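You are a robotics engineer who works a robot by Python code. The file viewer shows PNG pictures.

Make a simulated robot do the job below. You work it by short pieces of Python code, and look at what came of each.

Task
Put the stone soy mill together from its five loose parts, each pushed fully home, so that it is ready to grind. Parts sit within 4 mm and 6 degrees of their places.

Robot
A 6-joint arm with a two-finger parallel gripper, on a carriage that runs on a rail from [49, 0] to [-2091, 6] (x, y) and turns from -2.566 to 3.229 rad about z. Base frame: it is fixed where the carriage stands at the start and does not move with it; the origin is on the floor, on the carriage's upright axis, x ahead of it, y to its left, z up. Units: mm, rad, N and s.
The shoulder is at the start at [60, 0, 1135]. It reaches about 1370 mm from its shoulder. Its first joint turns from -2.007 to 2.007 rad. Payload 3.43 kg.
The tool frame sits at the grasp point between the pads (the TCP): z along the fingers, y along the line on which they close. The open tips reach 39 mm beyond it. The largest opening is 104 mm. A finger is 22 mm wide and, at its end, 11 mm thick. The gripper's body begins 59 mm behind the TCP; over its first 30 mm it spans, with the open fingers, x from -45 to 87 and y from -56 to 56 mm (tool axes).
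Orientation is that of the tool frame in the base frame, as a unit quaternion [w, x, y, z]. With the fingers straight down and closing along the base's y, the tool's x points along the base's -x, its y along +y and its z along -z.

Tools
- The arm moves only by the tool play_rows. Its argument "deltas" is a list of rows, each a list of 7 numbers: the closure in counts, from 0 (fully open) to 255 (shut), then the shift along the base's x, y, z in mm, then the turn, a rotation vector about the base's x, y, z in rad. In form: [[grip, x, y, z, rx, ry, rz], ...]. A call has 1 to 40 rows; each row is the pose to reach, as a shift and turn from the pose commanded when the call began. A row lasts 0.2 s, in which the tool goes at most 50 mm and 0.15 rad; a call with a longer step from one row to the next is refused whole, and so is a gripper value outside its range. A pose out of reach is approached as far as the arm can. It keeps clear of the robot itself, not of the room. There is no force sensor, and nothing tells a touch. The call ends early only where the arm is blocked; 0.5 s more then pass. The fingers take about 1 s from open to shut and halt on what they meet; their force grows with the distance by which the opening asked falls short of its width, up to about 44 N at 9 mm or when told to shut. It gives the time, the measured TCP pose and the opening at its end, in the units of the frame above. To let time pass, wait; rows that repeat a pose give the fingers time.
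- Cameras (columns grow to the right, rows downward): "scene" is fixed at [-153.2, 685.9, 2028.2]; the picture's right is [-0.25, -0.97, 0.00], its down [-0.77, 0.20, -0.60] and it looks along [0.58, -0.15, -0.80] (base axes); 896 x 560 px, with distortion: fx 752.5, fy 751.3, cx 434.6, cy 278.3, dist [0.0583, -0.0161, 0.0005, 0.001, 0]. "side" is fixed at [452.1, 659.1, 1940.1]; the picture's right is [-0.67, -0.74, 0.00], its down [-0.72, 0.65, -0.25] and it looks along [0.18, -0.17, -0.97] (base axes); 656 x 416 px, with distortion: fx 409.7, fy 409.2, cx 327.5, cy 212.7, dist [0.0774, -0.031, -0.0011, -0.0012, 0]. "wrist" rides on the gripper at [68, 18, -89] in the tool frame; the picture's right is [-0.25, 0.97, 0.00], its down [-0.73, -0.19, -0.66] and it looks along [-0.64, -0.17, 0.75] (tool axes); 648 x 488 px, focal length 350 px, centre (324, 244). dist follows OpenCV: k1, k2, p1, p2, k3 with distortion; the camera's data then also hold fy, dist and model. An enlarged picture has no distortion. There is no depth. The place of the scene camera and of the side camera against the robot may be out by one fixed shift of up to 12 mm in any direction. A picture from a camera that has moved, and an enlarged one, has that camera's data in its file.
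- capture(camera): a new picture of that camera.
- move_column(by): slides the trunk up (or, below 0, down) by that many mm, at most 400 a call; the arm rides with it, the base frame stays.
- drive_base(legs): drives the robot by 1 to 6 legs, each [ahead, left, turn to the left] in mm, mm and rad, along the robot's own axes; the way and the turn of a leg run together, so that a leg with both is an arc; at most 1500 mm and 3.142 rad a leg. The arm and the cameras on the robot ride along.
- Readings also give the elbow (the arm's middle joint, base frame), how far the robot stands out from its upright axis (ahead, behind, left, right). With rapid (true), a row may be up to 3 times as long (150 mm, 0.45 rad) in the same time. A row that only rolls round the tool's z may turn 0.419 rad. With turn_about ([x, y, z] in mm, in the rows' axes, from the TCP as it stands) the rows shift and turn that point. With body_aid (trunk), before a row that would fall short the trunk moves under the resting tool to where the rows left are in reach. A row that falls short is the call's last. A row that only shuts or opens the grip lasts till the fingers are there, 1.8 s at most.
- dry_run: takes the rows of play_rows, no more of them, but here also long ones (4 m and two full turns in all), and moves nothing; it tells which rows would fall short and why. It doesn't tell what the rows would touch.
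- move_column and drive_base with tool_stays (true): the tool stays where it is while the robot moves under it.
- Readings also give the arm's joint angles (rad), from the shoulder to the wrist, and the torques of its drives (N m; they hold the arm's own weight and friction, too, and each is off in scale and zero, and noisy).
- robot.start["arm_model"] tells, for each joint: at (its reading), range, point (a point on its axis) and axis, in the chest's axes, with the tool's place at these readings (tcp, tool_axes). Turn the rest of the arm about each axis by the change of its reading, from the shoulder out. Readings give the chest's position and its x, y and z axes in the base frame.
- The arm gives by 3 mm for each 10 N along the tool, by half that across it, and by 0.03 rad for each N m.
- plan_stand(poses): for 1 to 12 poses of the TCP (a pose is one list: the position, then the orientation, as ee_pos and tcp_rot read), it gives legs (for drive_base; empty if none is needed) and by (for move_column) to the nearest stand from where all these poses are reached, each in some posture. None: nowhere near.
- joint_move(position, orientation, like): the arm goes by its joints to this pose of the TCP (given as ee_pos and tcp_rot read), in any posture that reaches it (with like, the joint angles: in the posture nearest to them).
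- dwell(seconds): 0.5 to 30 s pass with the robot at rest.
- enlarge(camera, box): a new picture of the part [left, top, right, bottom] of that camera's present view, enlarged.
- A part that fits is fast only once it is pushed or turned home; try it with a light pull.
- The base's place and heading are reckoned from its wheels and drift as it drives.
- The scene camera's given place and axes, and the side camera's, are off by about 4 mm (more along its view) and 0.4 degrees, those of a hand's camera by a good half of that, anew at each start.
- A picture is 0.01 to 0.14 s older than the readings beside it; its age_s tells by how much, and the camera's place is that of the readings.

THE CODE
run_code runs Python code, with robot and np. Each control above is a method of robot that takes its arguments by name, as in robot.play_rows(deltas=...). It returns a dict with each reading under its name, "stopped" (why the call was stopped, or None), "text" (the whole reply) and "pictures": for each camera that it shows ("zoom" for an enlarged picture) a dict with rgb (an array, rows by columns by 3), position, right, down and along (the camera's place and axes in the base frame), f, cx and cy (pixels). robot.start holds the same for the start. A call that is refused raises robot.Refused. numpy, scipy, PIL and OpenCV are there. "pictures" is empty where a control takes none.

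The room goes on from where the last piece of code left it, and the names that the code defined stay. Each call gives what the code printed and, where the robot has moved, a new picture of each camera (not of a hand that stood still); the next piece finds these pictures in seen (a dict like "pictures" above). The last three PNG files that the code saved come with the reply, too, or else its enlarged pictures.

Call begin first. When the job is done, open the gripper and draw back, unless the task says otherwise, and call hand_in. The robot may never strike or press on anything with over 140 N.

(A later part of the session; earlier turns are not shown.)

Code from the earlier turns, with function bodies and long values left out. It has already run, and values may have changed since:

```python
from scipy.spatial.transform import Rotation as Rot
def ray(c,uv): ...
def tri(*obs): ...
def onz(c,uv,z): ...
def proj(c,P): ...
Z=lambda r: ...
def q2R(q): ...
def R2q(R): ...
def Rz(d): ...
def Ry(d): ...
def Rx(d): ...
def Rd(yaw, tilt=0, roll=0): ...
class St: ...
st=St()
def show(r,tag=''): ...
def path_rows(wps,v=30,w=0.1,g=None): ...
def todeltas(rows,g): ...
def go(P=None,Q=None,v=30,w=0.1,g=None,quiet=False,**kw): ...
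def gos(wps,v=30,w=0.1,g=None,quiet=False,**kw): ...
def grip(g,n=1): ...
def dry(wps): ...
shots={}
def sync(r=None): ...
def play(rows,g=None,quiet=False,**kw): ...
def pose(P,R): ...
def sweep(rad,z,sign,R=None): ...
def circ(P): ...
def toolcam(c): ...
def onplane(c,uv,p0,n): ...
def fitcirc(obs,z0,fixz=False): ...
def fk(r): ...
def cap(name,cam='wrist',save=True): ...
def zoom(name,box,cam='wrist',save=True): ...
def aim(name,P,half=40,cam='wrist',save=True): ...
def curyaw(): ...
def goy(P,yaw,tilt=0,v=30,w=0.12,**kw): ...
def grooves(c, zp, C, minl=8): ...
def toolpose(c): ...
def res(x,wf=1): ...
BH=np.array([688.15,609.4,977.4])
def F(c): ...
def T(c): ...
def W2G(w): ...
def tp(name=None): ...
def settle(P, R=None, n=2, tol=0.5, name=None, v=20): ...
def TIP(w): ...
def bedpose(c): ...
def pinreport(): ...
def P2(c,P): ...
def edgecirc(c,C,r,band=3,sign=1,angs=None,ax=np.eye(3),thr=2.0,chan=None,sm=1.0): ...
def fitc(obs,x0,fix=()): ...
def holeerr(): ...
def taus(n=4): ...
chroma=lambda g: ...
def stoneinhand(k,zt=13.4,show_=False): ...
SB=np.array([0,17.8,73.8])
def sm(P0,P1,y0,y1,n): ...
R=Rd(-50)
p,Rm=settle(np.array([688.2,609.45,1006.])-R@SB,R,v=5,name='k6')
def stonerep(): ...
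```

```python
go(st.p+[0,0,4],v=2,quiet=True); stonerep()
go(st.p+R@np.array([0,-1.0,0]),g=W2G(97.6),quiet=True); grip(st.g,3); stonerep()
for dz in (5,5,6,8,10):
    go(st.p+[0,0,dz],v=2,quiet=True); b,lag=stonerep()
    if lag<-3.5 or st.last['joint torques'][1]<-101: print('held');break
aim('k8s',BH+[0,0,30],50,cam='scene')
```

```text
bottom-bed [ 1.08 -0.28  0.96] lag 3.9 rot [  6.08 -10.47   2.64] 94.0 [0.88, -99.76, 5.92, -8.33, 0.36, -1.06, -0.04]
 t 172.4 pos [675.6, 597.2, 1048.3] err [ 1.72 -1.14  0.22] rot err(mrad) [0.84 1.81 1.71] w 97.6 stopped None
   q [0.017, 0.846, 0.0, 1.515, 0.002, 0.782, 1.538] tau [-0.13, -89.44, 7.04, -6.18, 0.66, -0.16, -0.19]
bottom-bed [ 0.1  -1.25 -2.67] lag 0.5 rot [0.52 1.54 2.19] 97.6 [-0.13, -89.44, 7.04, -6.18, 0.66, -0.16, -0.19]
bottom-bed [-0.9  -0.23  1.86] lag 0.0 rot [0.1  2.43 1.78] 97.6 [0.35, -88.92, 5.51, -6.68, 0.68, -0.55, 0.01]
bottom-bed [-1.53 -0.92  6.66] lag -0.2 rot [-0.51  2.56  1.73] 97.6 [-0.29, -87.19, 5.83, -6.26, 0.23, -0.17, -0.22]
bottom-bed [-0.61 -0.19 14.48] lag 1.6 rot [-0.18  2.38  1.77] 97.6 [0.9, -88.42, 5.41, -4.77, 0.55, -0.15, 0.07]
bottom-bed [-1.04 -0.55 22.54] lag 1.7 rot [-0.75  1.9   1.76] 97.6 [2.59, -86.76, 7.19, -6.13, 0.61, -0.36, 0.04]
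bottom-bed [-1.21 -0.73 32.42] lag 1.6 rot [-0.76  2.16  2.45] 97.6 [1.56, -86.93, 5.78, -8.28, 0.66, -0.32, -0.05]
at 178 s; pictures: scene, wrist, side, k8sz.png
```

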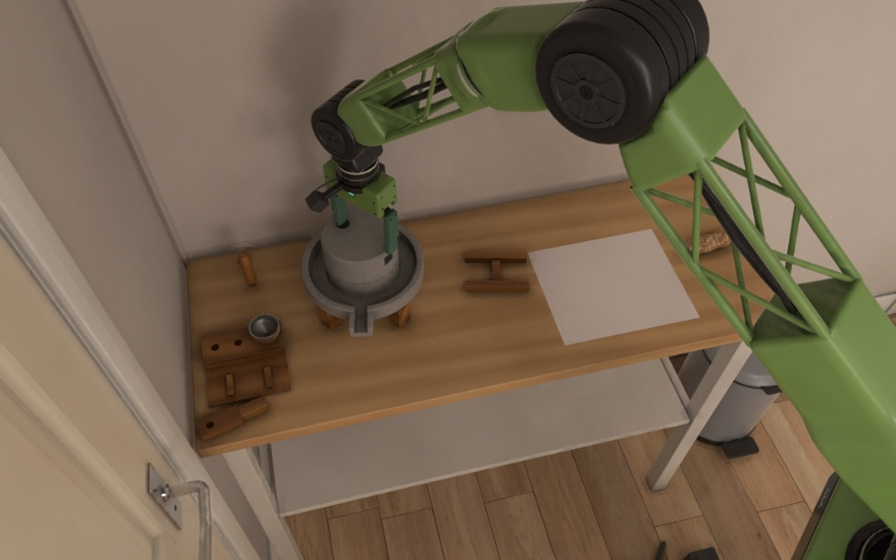

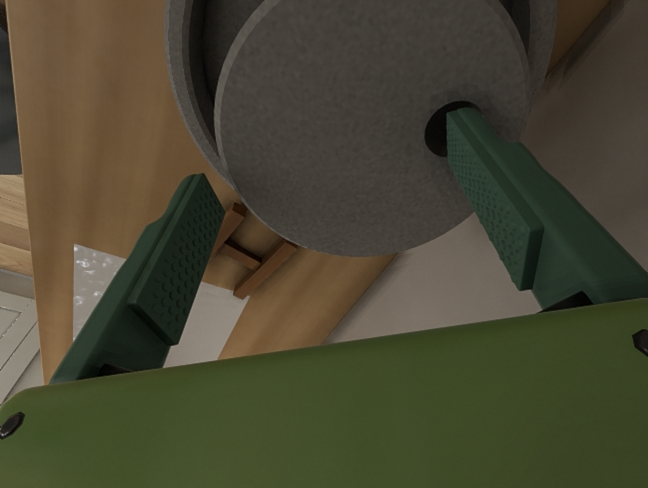

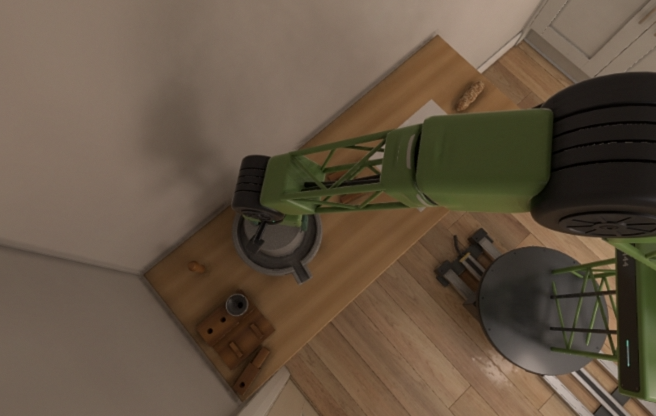

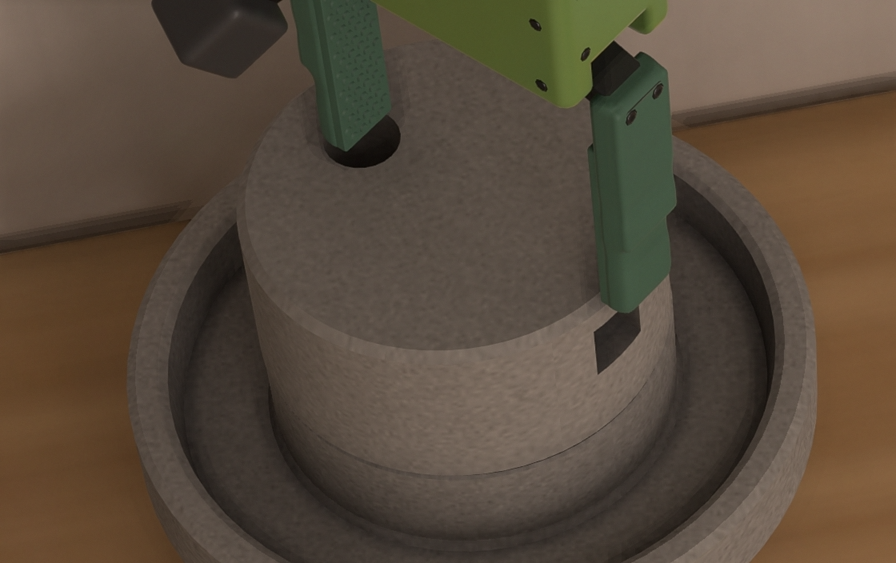

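```python
go(st.p+[0,0,30],g=0)
def u2(a): return np.array([np.cos(np.radians(a)),np.sin(np.radians(a)),0])
SK=BH+64*u2(220)+[0,0,42]
goy(SK-50*u2(40)+[0,0,90],40)
go(SK-30*u2(40)+[0,0,45],Rd(40)); aim('t1',SK,45)
go(SK-40*u2(40)+[0,0,15],Rd(40,30),v=15); aim('t2',SK,45)
go(SK-45*u2(40)+[0,0,15]+20*u2(130),Rd(25,35),v=15); aim('t3',SK,45)
```

```text
t 179.1 pos [672.9, 599.0, 1113.7] err [-0.98  0.66  1.62] rot err(mrad) [0.84 1.81 1.71] w 103.9 stopped None
   q [0.016, 0.791, 0.0, 1.48, 0.0, 0.874, 1.539] tau [0.06, -86.14, 4.74, -7.38, 0.22, -0.3, 0.1]
 t 182.6 pos [600.6, 536.6, 1109.7] err [-0.22  0.48  0.3 ] rot err(mrad) [0.   0.   2.32] w 103.9 stopped None
   q [0.021, 0.682, 0.0, 1.742, 0.0, 0.717, -0.035] tau [0.62, -78.1, 4.54, -4.73, 0.59, -0.22, -0.22]
 t 183.4 pos [614.6, 548.8, 1064.9] err [-1.54 -0.18  0.5 ] rot err(mrad) [-0.68  1.88 -0.25] w 103.9 stopped None
   q [0.019, 0.749, 0.0, 1.716, 0.0, 0.679, -0.031] tau [-0.64, -79.3, 5.08, -5.69, 0.79, -0.37, -0.31]
STOPPED/SHORT clock: 185.8
ee_pos: [609.1, 542.5, 1041.1]
tcp_rot: [0.205, -0.332, 0.918, 0.07]
width: 103.9
joint angles: [0.023, 0.71, 0.0, 1.979, 0.394, 0.017, -0.426]
joint torques: [2.63, -76.02, 5.47, -3.4, 0.43, -1.07, 0.37]
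elbow: [348.4, 333.9, 1627.2]
out of reach, approached as far as the arm can: row 6 (row 6: the arm can't take that pose from this posture; short by 5.0 mm and 0.087 rad)
joints allow a turn about the tool's z of: [5.236, -2.967]
trunk travel left (down, up): [-750.0, 240.0]
robot x, y, heading: [-78.6, 1.6, 0.687]
stands out: [905.0, 1815.0, 1527.0, 333.0]
chest position: [-81.6, -1.3, 1136.0]
chest axes: [[0.7743, 0.6328, 0.0], [-0.6328, 0.7743, 0.0], [0.0, 0.0, 1.0]]
 t 185.8 pos [609.1, 542.5, 1041.1] err [ 0.62 -0.05  6.7 ] rot err(mrad) [-61.52  61.88  -6.1 ] w 103.9 stopped None
   q [0.023, 0.71, 0.0, 1.979, 0.394, 0.017, -0.426] tau [2.63, -76.02, 5.47, -3.4, 0.43, -1.07, 0.37]
Traceback (most recent call last):
  File "code51", line 7, in <module>
    go(SK-40*u2(40)+[0,0,15],Rd(40,30),v=15); aim('t2',SK,45)
    ~~^^^^^^^^^^^^^^^^^^^^^^^^^^^^^^^^^^^^^^
  File "code4", line 50, in go
    return play(path_rows([(P,Q)],v,w),g,quiet,**kw)
  File "code5", line 18, in play
    raise RuntimeError('stopped')
RuntimeError: stopped
at 186 s; pictures: scene, wrist, side, t1z.png
```

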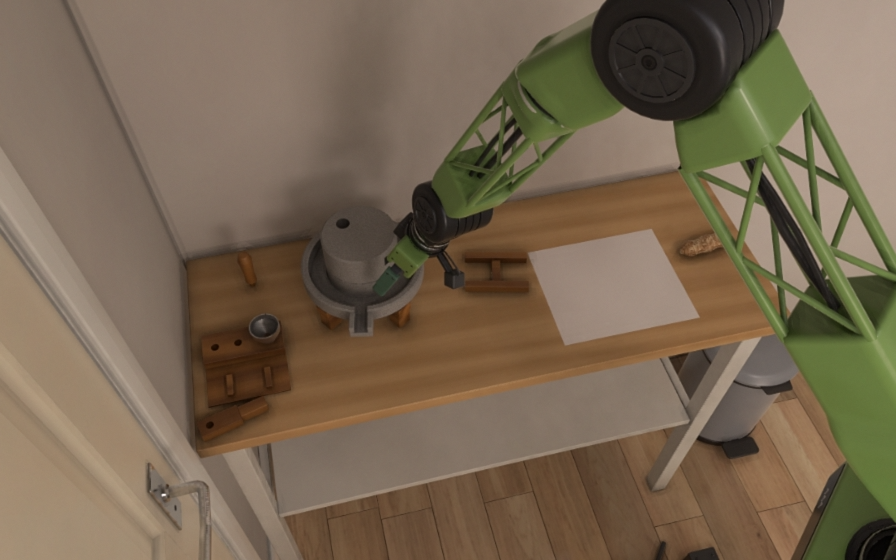

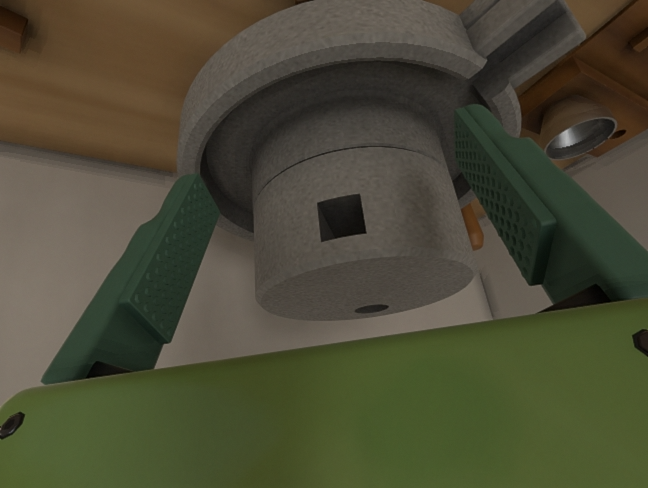

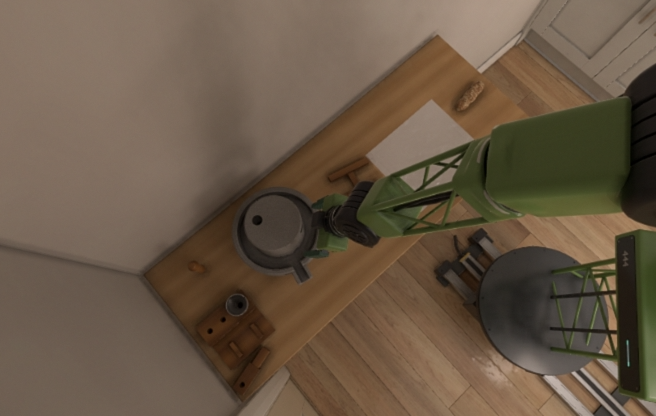

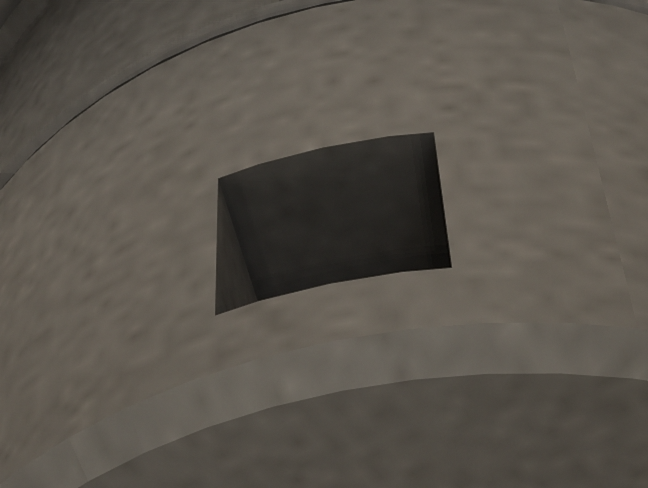

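```python
aim('t2',SK,45)
go(SK-50*u2(40)+[0,0,40],Rd(40,5),v=10,w=0.05)
go(SK-30*u2(40)+[0,0,20]-15*u2(130),Rd(65),v=15); aim('t3',SK,45)
go(SK-40*u2(40)+[0,0,100],Rd(65),v=15)
go(BH+[0,0,135]+10*u2(40),Rd(40)); aim('t4',BH+34.3*u2(40)+[0,0,60],41,save=False)
```

```text
t 187.7 pos [599.0, 536.3, 1058.2] err [-1.82  0.18 -1.2 ] rot err(mrad) [-0.39  1.98 -3.28] w 103.9 stopped None
   q [0.023, 0.719, 0.0, 1.819, 0.009, 0.518, -0.042] tau [0.89, -77.53, 5.1, -7.35, 0.58, -0.58, 0.18]
 t 189.2 pos [626.4, 537.9, 1040.4] err [0.62 0.41 1.  ] rot err(mrad) [-3.84  2.3   1.6 ] w 103.9 stopped None
   q [0.038, 0.777, 0.0, 1.721, -0.003, 0.646, -0.487] tau [2.08, -84.16, 7.07, -6.45, 0.46, -0.14, 0.09]
 t 190.8 pos [608.2, 542.2, 1118.7] err [-0.28 -0.35 -0.7 ] rot err(mrad) [-1.69 -1.08 -0.08] w 103.9 stopped None
   q [0.021, 0.684, 0.0, 1.712, -0.003, 0.745, -0.468] tau [1.54, -77.3, 5.02, -7.76, 0.51, -0.12, 0.08]
 t 192.2 pos [695.1, 613.0, 1112.7] err [-0.71 -2.83  0.3 ] rot err(mrad) [-6.32 -0.17 -2.13] w 103.9 stopped None
   q [0.017, 0.824, 0.0, 1.401, -0.005, 0.92, -0.024] tau [1.18, -89.43, 5.46, -8.03, 0.51, -0.25, 0.1]
at 192 s; pictures: scene, wrist, side, t2z.png, t3z.png
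```

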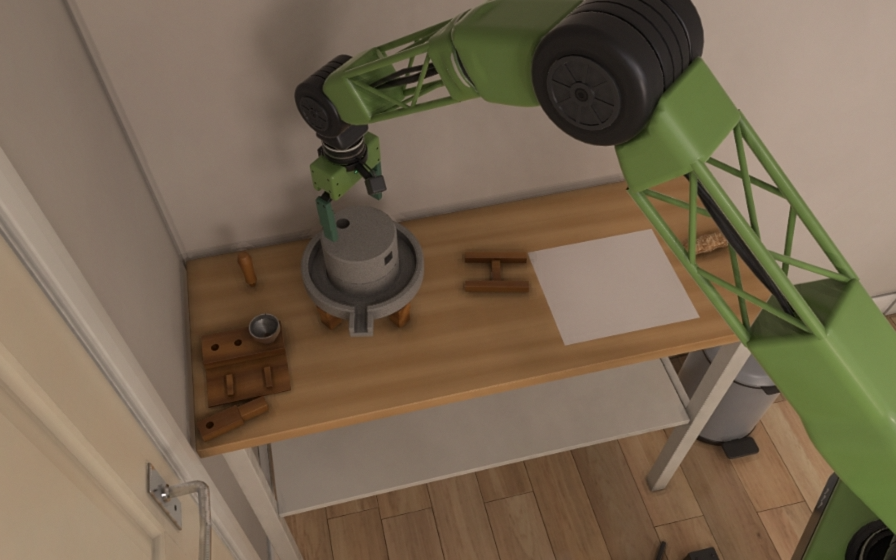

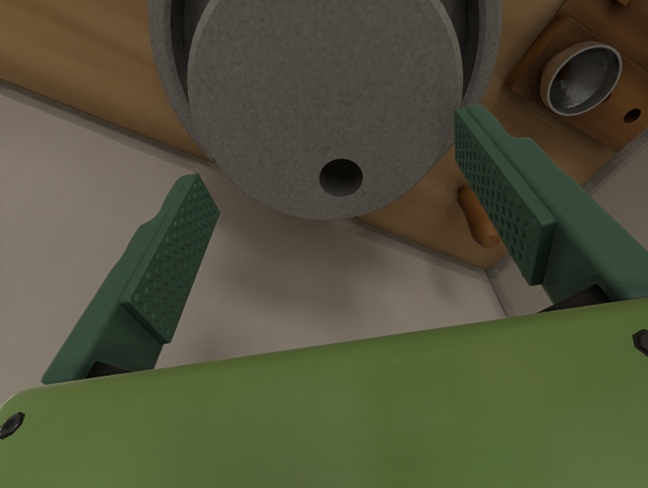

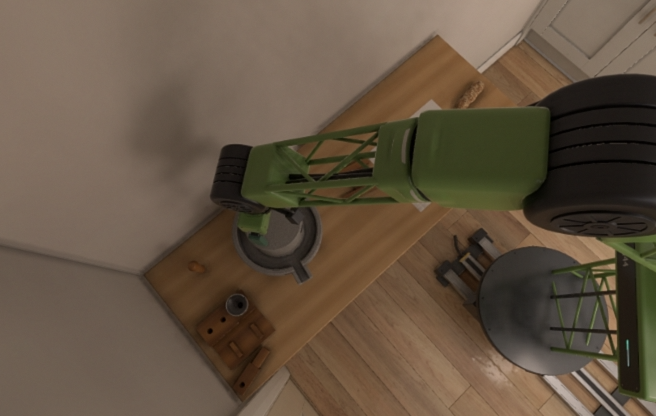

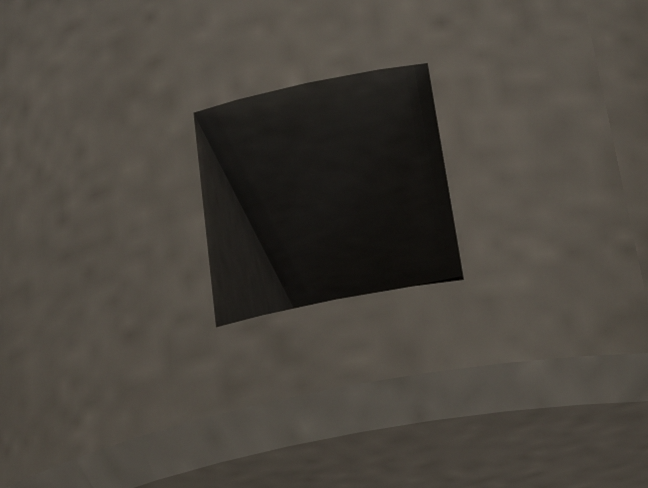

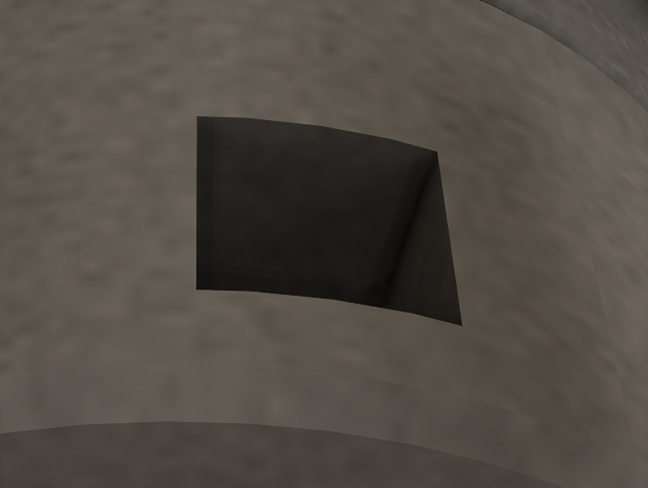

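```python
U={'t1z':[(218,179),(434,132),(452,267),(215,315)],'t2z':[(194,113),(428,63),(464,279),(216,327)],'t3z':[(197,116),(437,152),(462,326),(196,289)]}
SKC=[]
for i in range(4):
    p,e=tri(*[(F(k),U[k][i]) for k in U]);SKC.append(p);d=p-BH;print(p,e,'r',np.hypot(*d[:2]),'ang',np.degrees(np.arctan2(d[1],d[0]))%360,'h',d[2])
SKC=np.array(SKC);print(SKC.mean(0),np.linalg.norm(SKC[0]-SKC[1]),np.linalg.norm(SKC[2]-SKC[3]))
f=F('t4z');FH2=BH+34.3*u2(40)+[0,0,60]
print(fitc([(f,edgecirc(f,FH2,11.8,3,1))],[*FH2[:2],11.8,FH2[2]],fix=(2,)))
go([600,660,1130],Rd(60))
goy([490,780,1020],104)
go([488,820,965],Rd(104),v=15)
cap('r3');aim('r3',[484,875,875],110)
```

```text
[ 645.49  559.96 1007.22] [0.32 0.17 0.36] r 65.30284225167735 ang 229.2102701417335 h 29.819889828012833
[ 632.23  576.01 1007.14] [0.41 0.2  0.42] r 65.13179330279158 ang 210.84352826219092 h 29.741396910407957
[ 632.28  576.   1027.88] [0.41 0.2  0.42] r 65.09739770021508 ang 210.8713226032899 h 50.48332536077817
[ 645.48  559.9  1027.99] [0.35 0.19 0.39] r 65.35014378398775 ang 229.24068657560042 h 50.586797027394255
[ 638.87  567.97 1017.56] 20.817507075580295 20.82343255509461
(array([ 715.55,  631.89,   11.8 , 1037.86]), np.float64(0.027345289246242466), 60)
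 t 193.5 pos [600.9, 659.7, 1129.2] err [ 0.9 -0.3 -0.8] rot err(mrad) [5.19 3.   6.22] w 103.9 stopped None
   q [-0.089, 0.757, 0.0, 1.513, 0.003, 0.871, -0.279] tau [2.89, -85.74, 7.86, -6.85, 0.28, -0.26, -0.2]
 t 195.4 pos [490.2, 779.8, 1020.1] err [ 0.2 -0.2  0.1] rot err(mrad) [-5.27 -3.5   3.84] w 103.9 stopped None
   q [-0.271, 0.881, 0.0, 1.508, -0.003, 0.754, -0.862] tau [-1.27, -90.33, 6.15, -6.82, 0.64, -0.21, 0.08]
 t 196.8 pos [487.7, 819.4, 963.2] err [-0.3 -0.6 -1.8] rot err(mrad) [-5.27 -3.5   2.26] w 103.9 stopped None
   q [-0.297, 0.972, 0.0, 1.426, -0.002, 0.745, -0.834] tau [0.59, -91.81, 6.29, -5.82, 0.66, -0.15, 0.09]
at 197 s; pictures: scene, wrist, side, r3.png, r3z.png
```

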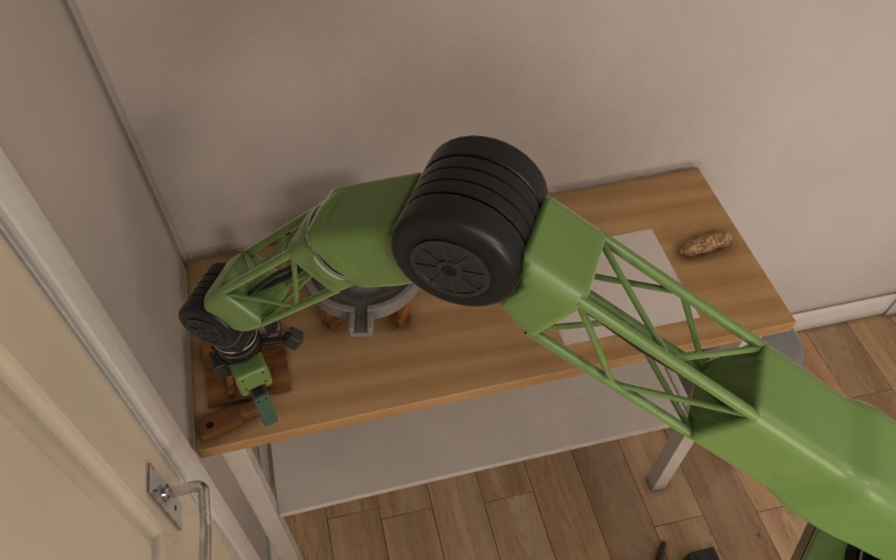

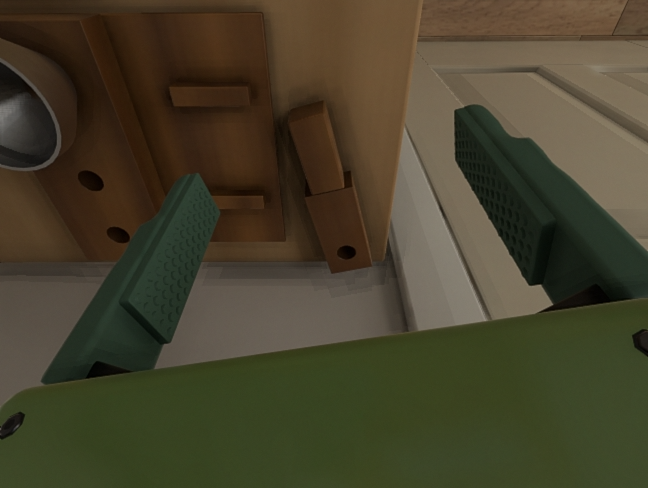

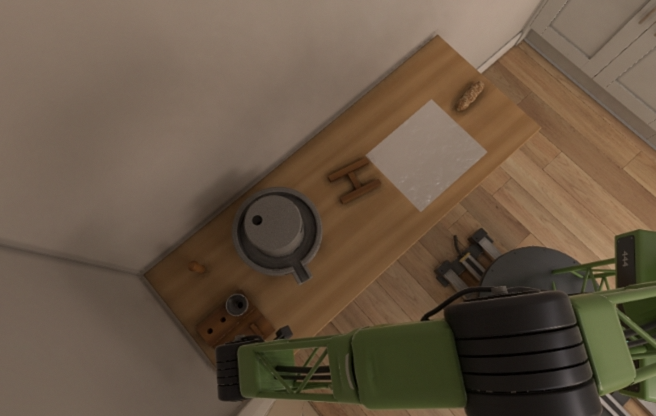

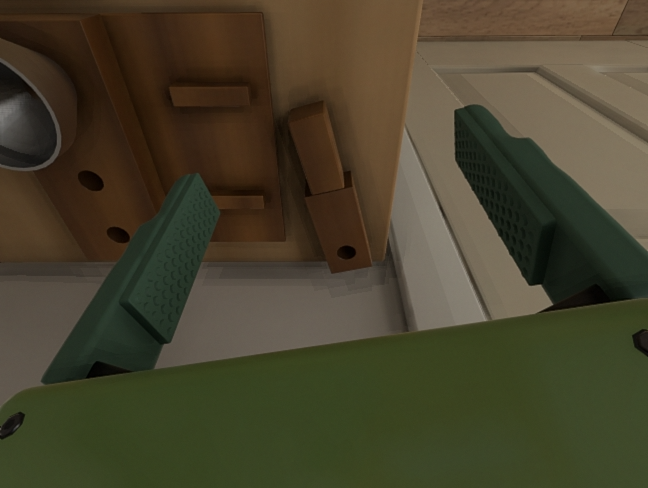

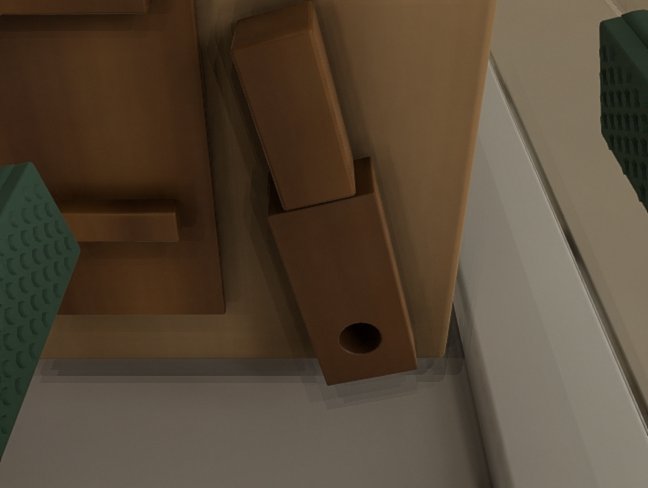

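```python
A,B,C=F('r1z'),F('r2z'),F('r3z')
cs=[]
for u,v,w_ in zip([(355,176),(283,221),(396,341),(465,302),(403,293)],[(338,176),(280,246),(460,330),(524,270),(446,279)],[(375,192),(268,215),(328,385),(417,369),(360.5,338)]):
    p,e=tri((A,u),(B,v),(C,w_));cs.append(p);print(p,e,onz(C,w_,881.3))
cs=np.array(cs)
print('shoulder bottom',tri((A,(352,144)),(B,(332,136)),(C,(370,157))))
print('table corner',tri((A,(497,287)),(B,(567,229)),(C,(444,356))))
print('rack corner',tri((A,(293,309)),(B,(338,319)),(C,(225,314))))
for u in [(50,358),(300,358),(300,372),(50,374)]: print(onz(C,u,861))
for u in [(231,48),(310,32),(283,210),(355,194)]: print('tenon',onz(C,u,881))
for u in [(160,13),(263,13)]: print('rack',onz(F('r3'),u,864))
# wall corner with door casing
print(tri((A,(590,485)),(C,(490,485))))
```

```text
[471.47 858.59 877.56] [0.77 0.1  0.67] [471.71 855.52 881.3 ]
[499.89 866.08 876.21] [0.4  0.35 0.44] [499.69 862.29 881.3 ]
[483.39 932.14 876.03] [0.5  0.35 0.15] [483.57 926.55 881.3 ]
[454.78 924.27 876.45] [0.42 0.42 0.19] [455.8  919.66 881.3 ]
[473.44 910.91 876.49] [0.44 0.35 0.1 ] [473.86 906.43 881.3 ]
shoulder bottom (array([471.4 , 858.62, 857.91]), array([0.55, 0.27, 0.28]))
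table corner (array([442.39, 938.52, 856.2 ]), array([1.31, 0.96, 0.38]))
rack corner (array([517.21, 914.37, 860.16]), array([0.24, 0.38, 0.14]))
[579.11 933.24 861.  ]
[492.88 933.99 861.  ]
[493.01 940.76 861.  ]
[580.9  940.99 861.  ]
tenon [506.03 817.54 881.  ]
tenon [488.05 814.08 881.  ]
tenon [495.69 860.97 881.  ]
tenon [476.85 856.25 881.  ]
rack [562.72 773.12 864.  ]
rack [515.47 773.61 864.  ]
(array([440.02, 916.3 , 948.61]), array([16.7, 16.7]))
at 197 s; pictures: none, as the robot has not moved
```

```python
c=aim('w1',[488,819,1150],60,cam='side')
c2=aim('w2',[488,819,1100],80,cam='scene')
sc=shots['w1']; print(proj(c,[[487.7,819.4,1177.7],[487.7,940,1177.7],[487.7,880,1177.7],[540,880,1177.7]]))
print(proj(c2,[[487.7,819.4,1177.7],[487.7,940,1177.7],[487.7,880,1177.7],[487.7,819.4,963.2]]))
```

```text
[[316.15 246.94]
 [123.89 423.11]
 [220.9  334.22]
 [155.93 250.67]]
[[403.27 175.75]
 [ 85.11 239.91]
 [244.8  207.71]
 [508.38 444.4 ]]
at 197 s; pictures: w1z.png, w2z.png
```

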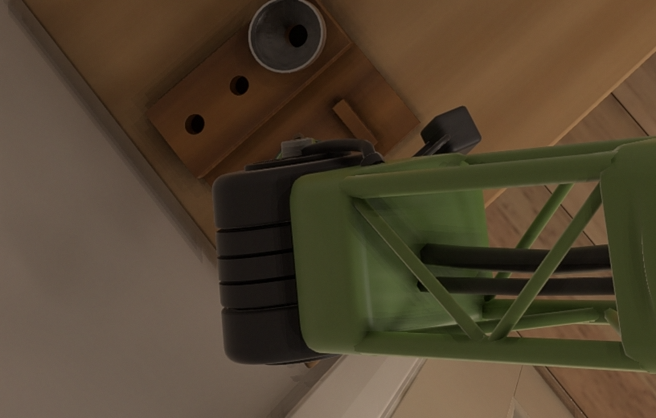

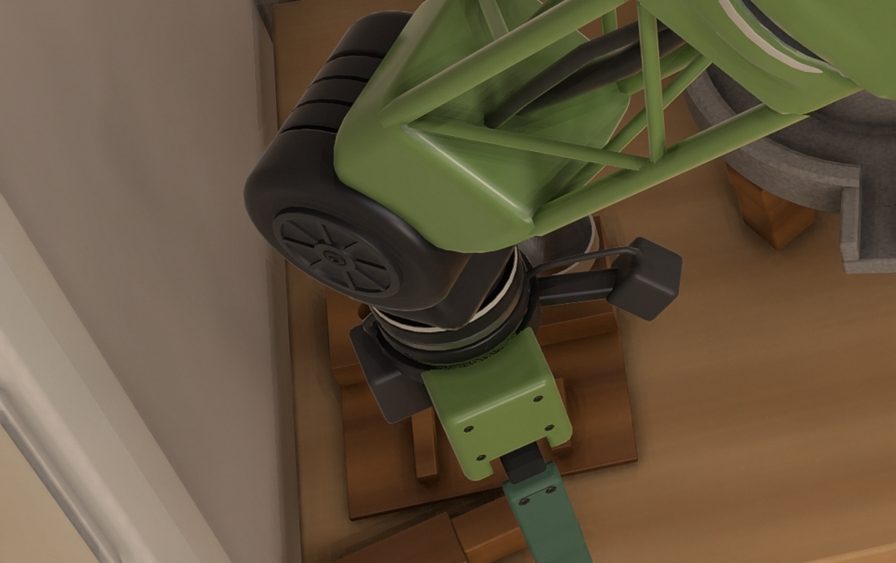

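```python
AY=104.1; SH=np.array([485.7,862.3,876.8])
G1=SH-14*u2(AY)
go([*G1[:2],935],Rd(AY),v=10,g=W2G(31))
settle([*G1[:2],905],Rd(AY),v=8,n=1)
aim('r4',G1,80)
```

```text
t 198.2 pos [489.5, 848.7, 934.3] err [ 0.39 -0.02 -0.7 ] rot err(mrad) [-5.61 -0.69  0.51] w 30.9 stopped None
   q [-0.312, 1.031, 0.0, 1.349, -0.002, 0.764, -0.819] tau [2.92, -97.73, 6.17, -6.37, 0.48, -0.13, 0.02]
settled [489.05 847.74 906.17] err [-0.07 -0.98  1.17] rot [-3.25  4.63  1.88] cmd-P [ 0.48  0.87 -0.99] w 30.6 tau [2.11, -88.76, 3.33, -5.58, 0.49, -0.74, 0.28]
at 200 s; pictures: scene, wrist, side, r4z.png
```

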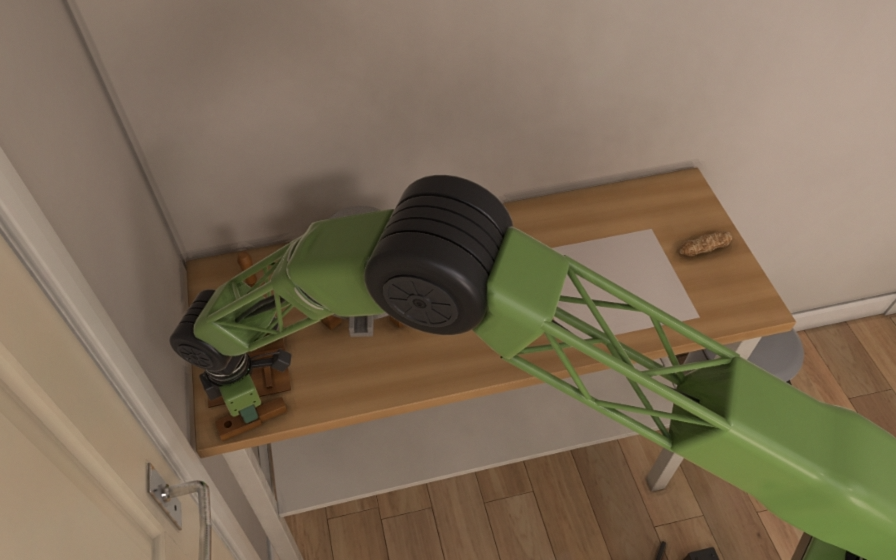

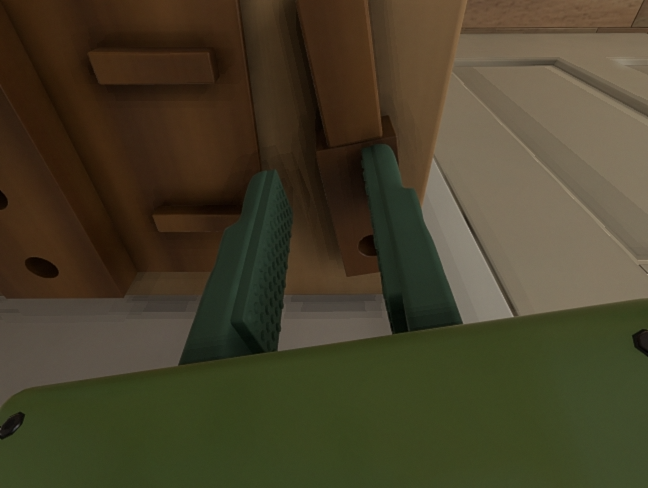

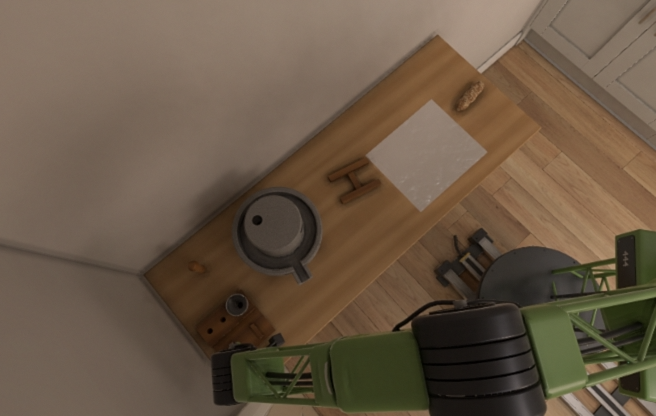

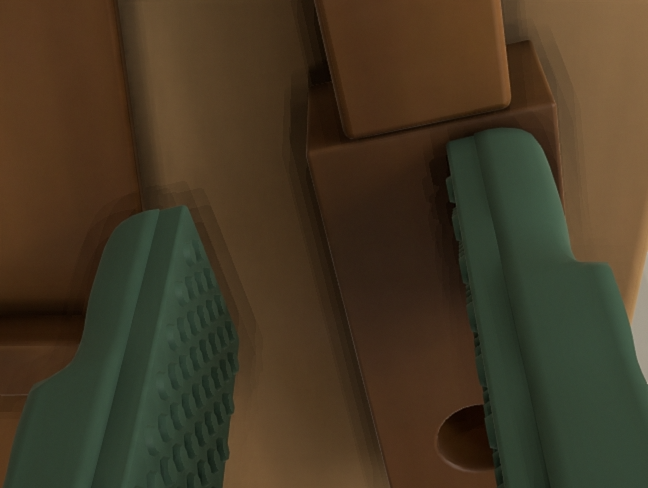

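```python
go(st.p+[0,0,25],v=5)
cap('r5')
zoom('r5s',[190,370,310,450],cam='scene')
f=F('r4z')
for z in (877,881):
    print([onz(f,u,z) for u in [(307,148),(555,103),(345,139),(510,108)]])
```

```text
t 201.1 pos [489.3, 849.4, 928.4] err [-0.29 -0.19 -0.61] rot err(mrad) [-4.38  0.88  0.51] w 31.0 stopped None
   q [-0.312, 1.037, 0.0, 1.349, -0.002, 0.757, -0.819] tau [2.27, -96.1, 4.46, -5.65, 0.33, -0.23, 0.17]
[array([492.12, 835.64, 877.  ]), array([462.91, 830.3 , 877.  ]), array([487.54, 834.53, 877.  ]), array([468.13, 830.86, 877.  ])]
[array([492.02, 833.7 , 881.  ]), array([463.78, 828.54, 881.  ]), array([487.58, 832.63, 881.  ]), array([468.82, 829.08, 881.  ])]
at 201 s; pictures: scene, wrist, side, r5.png, r5s.png
```

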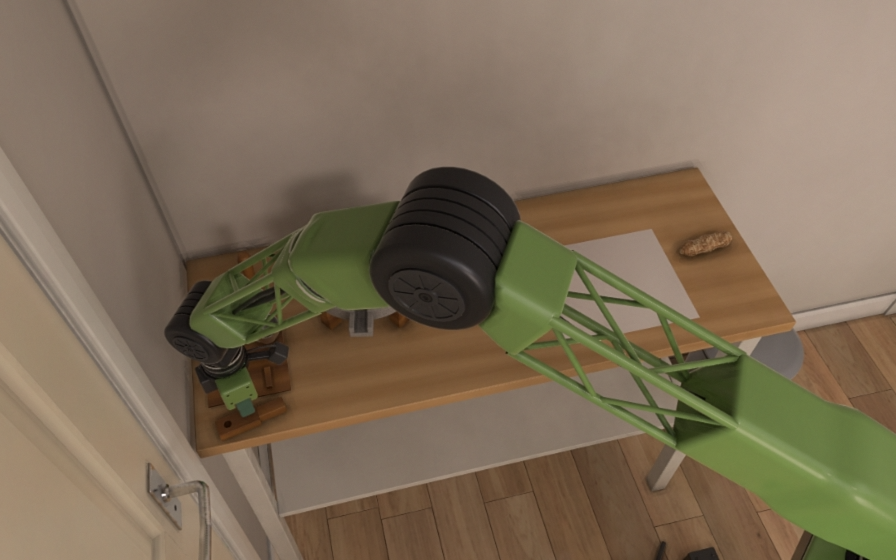

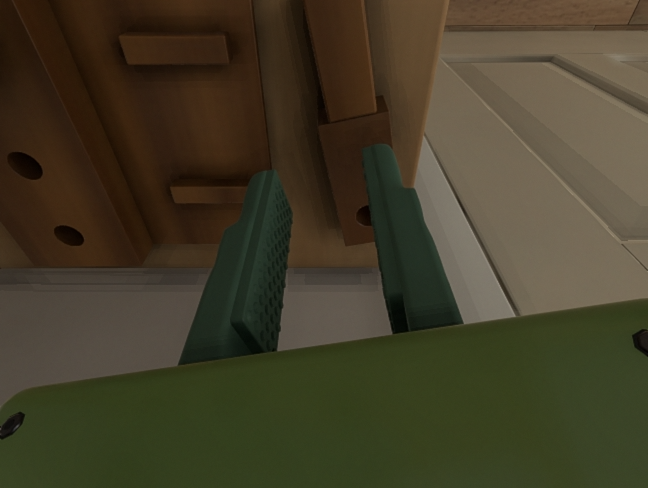

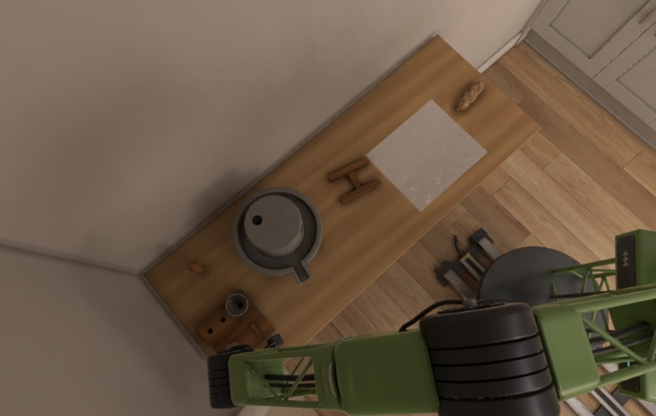

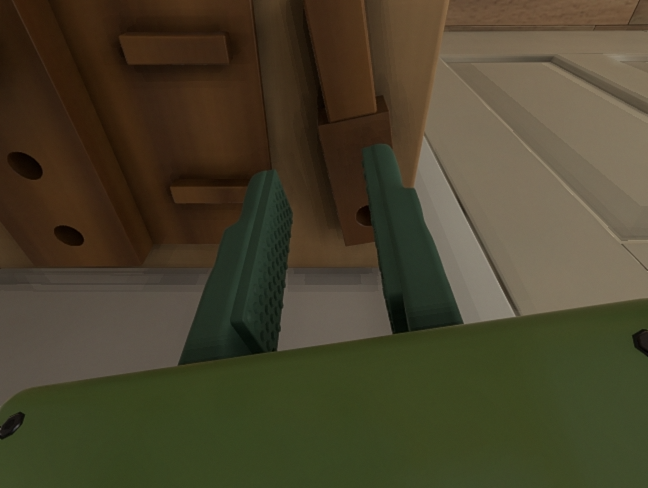

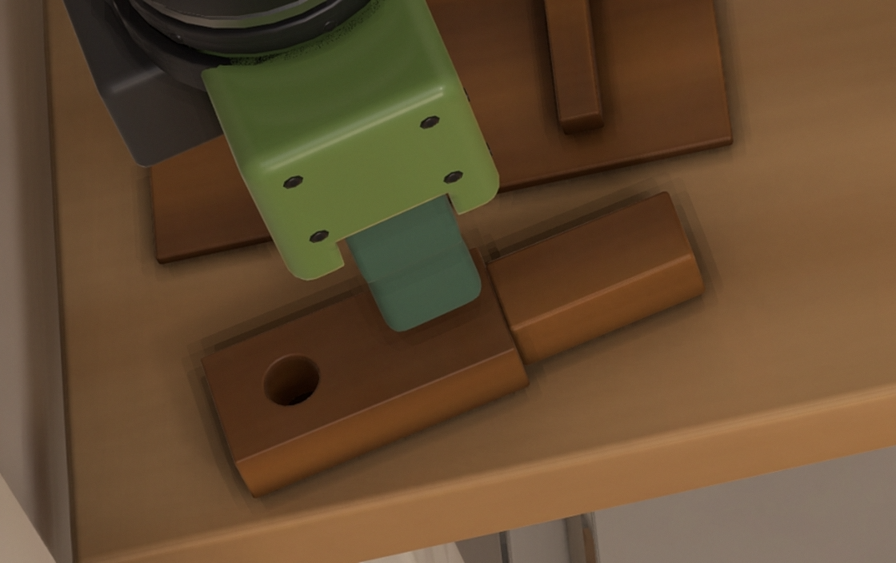

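```python
go([482,800,950],Rd(100),v=15,g=W2G(70))
aim('r6',[478,835,875],110)
go([460,790,950],Rd(55),v=15)
aim('r7',[478,835,875],110)
```

```text
t 202.3 pos [482.5, 799.8, 948.3] err [ 0.5 -0.2 -1.7] rot err(mrad) [ 0.25 -2.82  3.97] w 69.3 stopped None
   q [-0.29, 0.965, 0.0, 1.491, -0.002, 0.682, -0.771] tau [2.61, -93.66, 4.66, -5.33, 0.21, -0.27, -0.04]
 t 204.3 pos [459.5, 789.7, 947.0] err [-0.5 -0.3 -3. ] rot err(mrad) [2.63 3.62 3.15] w 69.3 stopped None
   q [-0.302, 0.942, 0.0, 1.553, 0.005, 0.642, 0.021] tau [3.11, -92.02, 6.84, -4.87, 0.39, -0.24, 0.16]
at 204 s; pictures: scene, wrist, side, r6z.png, r7z.png
```

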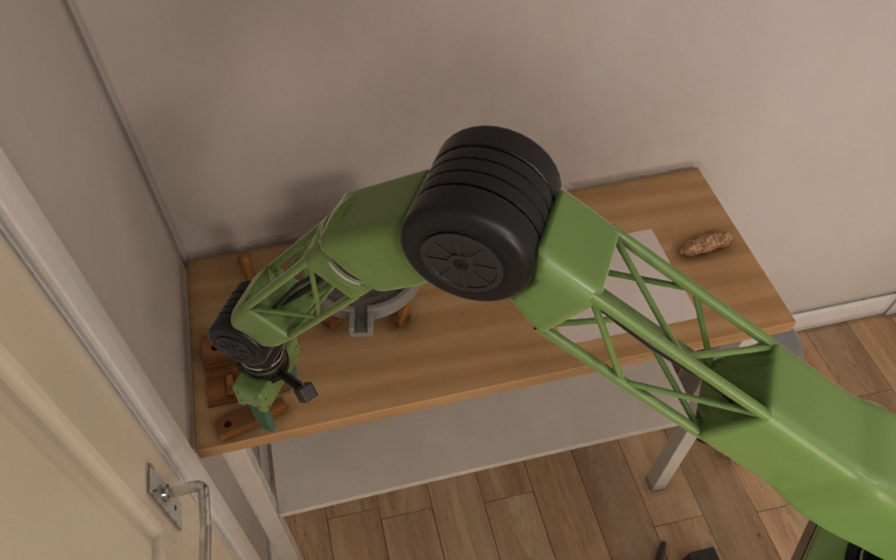

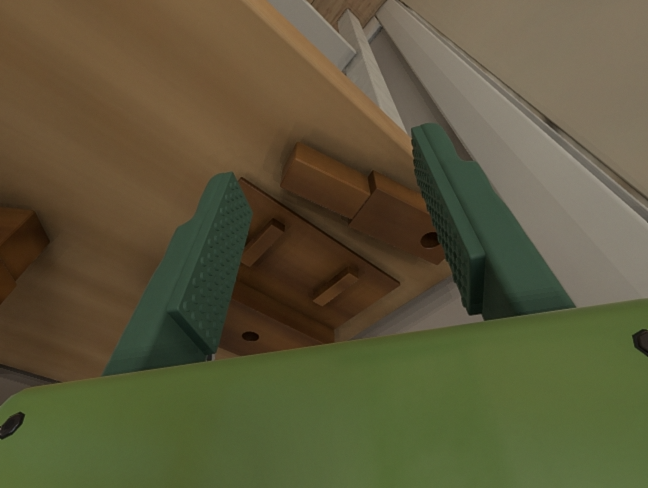

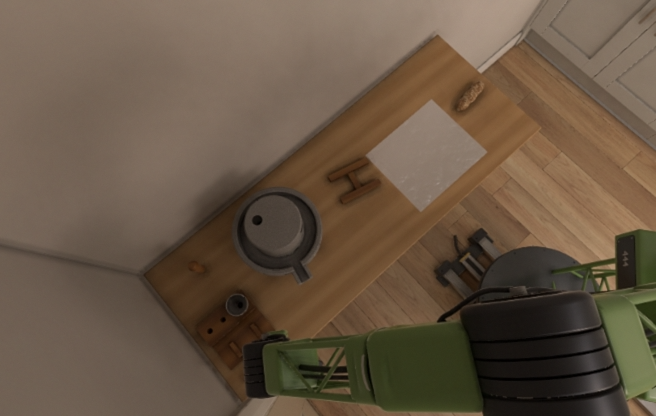

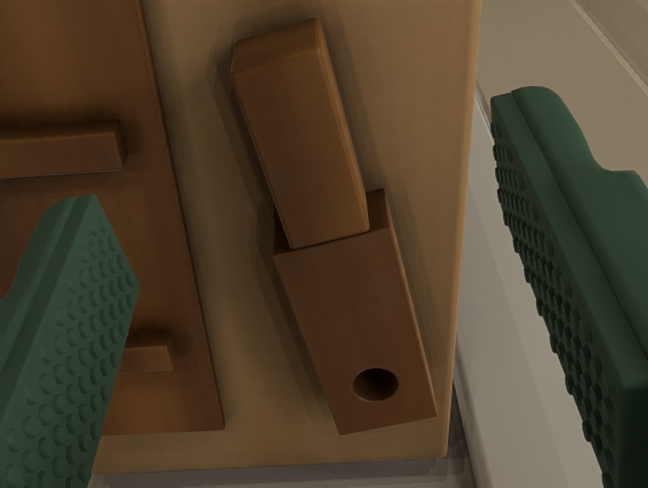

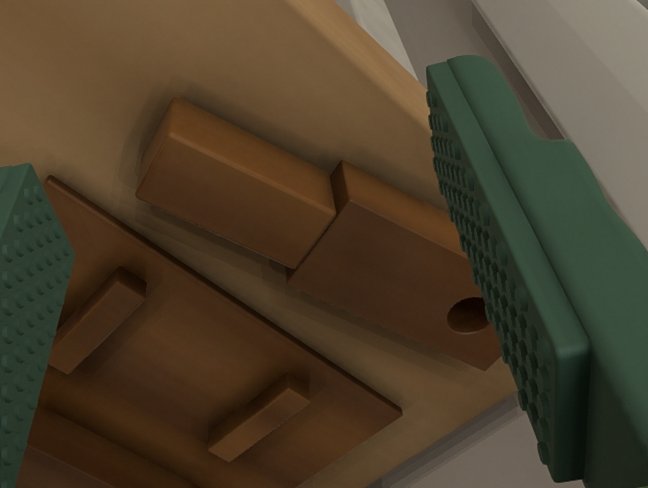

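```python
A,B=F('r6z'),F('r7z')
cs=[]
for u,v in zip([(390,226),(274,255),(340,435),(385,188)],[(348,200),(287,282),(486,370),(342,160)]):
    p,e=tri((A,u),(B,v));cs.append(p);print(p,e)
print('r4',tri((A,(274,255)),(B,(287,282)),(F('r4z'),(307,148))),tri((A,(390,226)),(B,(348,200)),(F('r4z'),(555,103))))
print('rack',tri((A,(225,430)),(B,(402,414))))
zt=np.mean([c[2] for c in cs[:3]])
q=[onz(A,u,zt) for u in [(390,226),(274,255),(340,435),(437,417),(375.5,384.5),(233,72),(321,48)]]
print(np.array(q))
SH=(q[0]+q[1])/2; d=(q[2]+q[3])/2-SH; AY=np.degrees(np.arctan2(d[1],d[0])); print(SH,AY,np.linalg.norm(d),(q[4]-SH)@u2(AY),(q[5]-SH)@u2(AY),(q[6]-SH)@u2(AY))
G1=SH+16*u2(AY)
go([*G1[:2],935],Rd(AY),v=10,g=W2G(44))
settle([*G1[:2],915],Rd(AY),v=8,n=1)
aim('r8',G1,80)
```

```text
[463.14 827.23 882.44] [0.02 0.02]
[491.07 833.92 881.06] [0.12 0.12]
[477.9  899.52 880.46] [0.11 0.11]
[462.76 827.8  863.49] [0.02 0.02]
r4 (array([491.6 , 834.42, 880.05]), array([0.5 , 0.05, 0.5 ])) (array([463.5 , 828.21, 881.04]), array([0.49, 0.26, 0.42]))
rack (array([514.77, 909.  , 866.52]), array([0.36, 0.36]))
[[463.05 827.91 881.32]
 [491.07 833.9  881.32]
 [477.9  898.76 881.32]
 [449.57 893.29 881.32]
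 [467.14 878.97 881.32]
 [494.99 788.8  881.32]
 [476.76 785.38 881.32]]
[477.06 830.9  881.32] 101.56159841825432 66.46933880267596 49.08050708458734 -44.84035609173738 -44.54001319553957
 t 206.6 pos [473.1, 846.5, 934.4] err [-0.75 -0.08 -0.6 ] rot err(mrad) [-4.65  3.8   2.34] w 44.4 stopped None
   q [-0.323, 1.019, 0.0, 1.382, 0.003, 0.747, -0.768] tau [2.16, -96.43, 4.67, -7.96, 0.47, -0.36, 0.24]
settled [473.21 846.37 914.91] err [-0.64 -0.21 -0.09] rot [-4.63  5.57 -0.02] cmd-P [ 0.83  0.49 -0.75] w 44.4 tau [3.99, -99.5, 4.81, -7.83, 0.34, -0.6, 0.0]
at 208 s; pictures: scene, wrist, side, r8z.png
```

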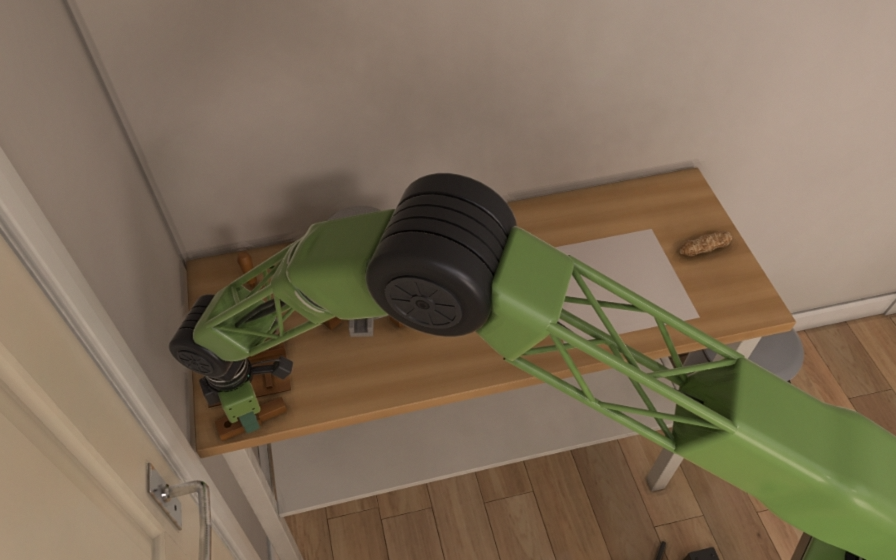

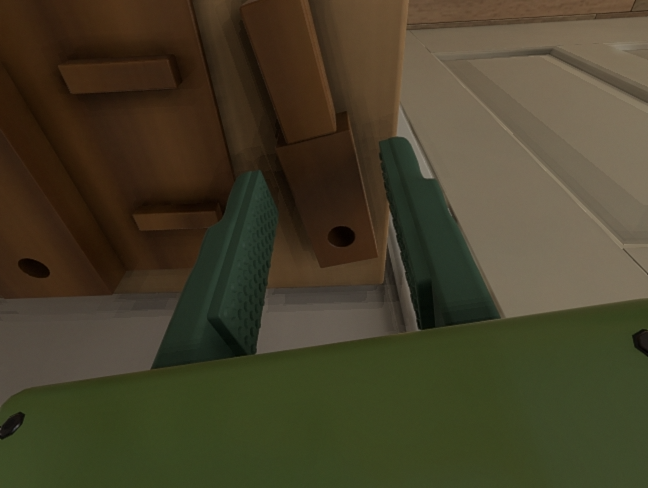

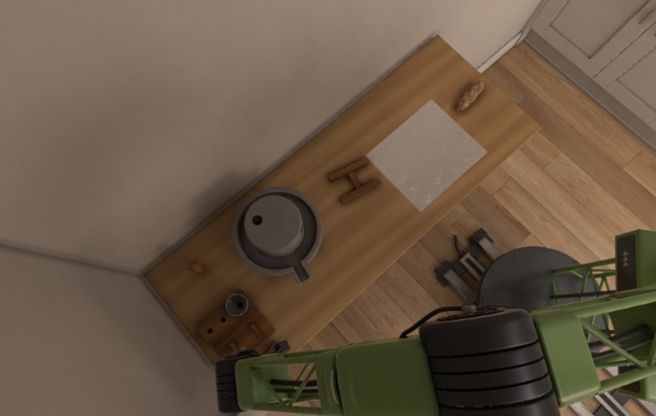

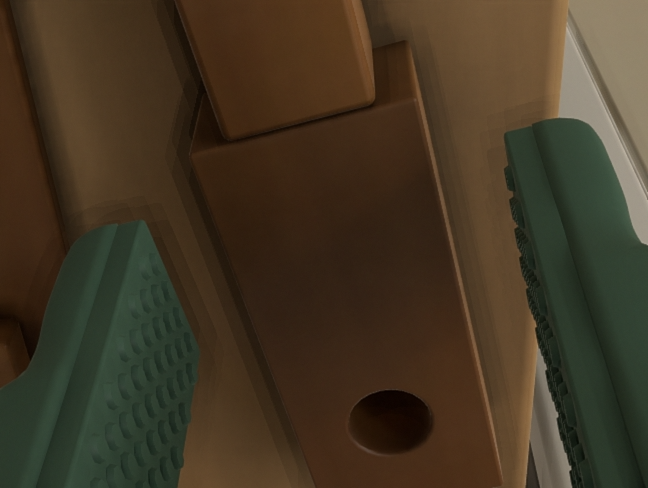

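```python
f=F('r8z');print([onz(f,u,881.4) for u in [(191,154),(416,98),(391,422)]])
settle([*G1[:2],893],Rd(AY),v=5,n=1)
grip(W2G(33));grip(W2G(24));grip(255)
pg,Rg=tp('r9');print(pg)
go(st.p+[0,0,40],v=8)
cap('r10')
```

```text
[array([490.87, 834.45, 881.4 ]), array([462.8 , 828.86, 881.4 ]), array([466.96, 879.26, 881.4 ])]
settled [474.72 846.87 892.57] err [ 0.87  0.3  -0.43] rot [-4.62  4.9   0.43] cmd-P [0.8  0.34 1.07] w 44.4 tau [1.19, -99.01, 5.17, -5.66, 0.52, -0.36, 0.1]
 t 210.4 pos [474.9, 847.5, 892.3] err [ 0.25  0.58 -1.77] rot err(mrad) [-4.65  3.79  0.79] w 33.2 stopped None
   q [-0.323, 1.065, 0.0, 1.379, 0.003, 0.707, -0.768] tau [2.78, -96.58, 6.26, -6.64, 0.78, -0.14, 0.07]
 t 211.2 pos [474.9, 847.5, 892.2] err [ 0.25  0.58 -1.87] rot err(mrad) [-4.65  3.79  0.79] w 30.1 stopped None
   q [-0.323, 1.065, 0.0, 1.377, 0.003, 0.707, -0.768] tau [0.52, -99.46, 5.75, -5.85, 0.44, -0.62, 0.07]
 t 211.8 pos [474.9, 847.5, 892.6] err [ 0.25  0.58 -1.47] rot err(mrad) [ 2.24  5.91 -0.76] w 30.1 stopped None
   q [-0.323, 1.063, 0.0, 1.384, 0.007, 0.696, -0.771] tau [3.07, -99.12, 6.41, -6.79, 0.56, -0.42, 0.05]
[474.26 846.49 892.47]
 t 213.2 pos [474.0, 846.0, 932.6] err [-0.65 -0.92 -1.47] rot err(mrad) [ 3.79  4.65 -0.76] w 30.1 stopped None
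   q [-0.323, 1.019, 0.0, 1.384, 0.007, 0.735, -0.771] tau [1.36, -96.9, 5.05, -7.35, 0.36, -0.14, -0.03]
at 213 s; pictures: scene, wrist, side, r10.png
```

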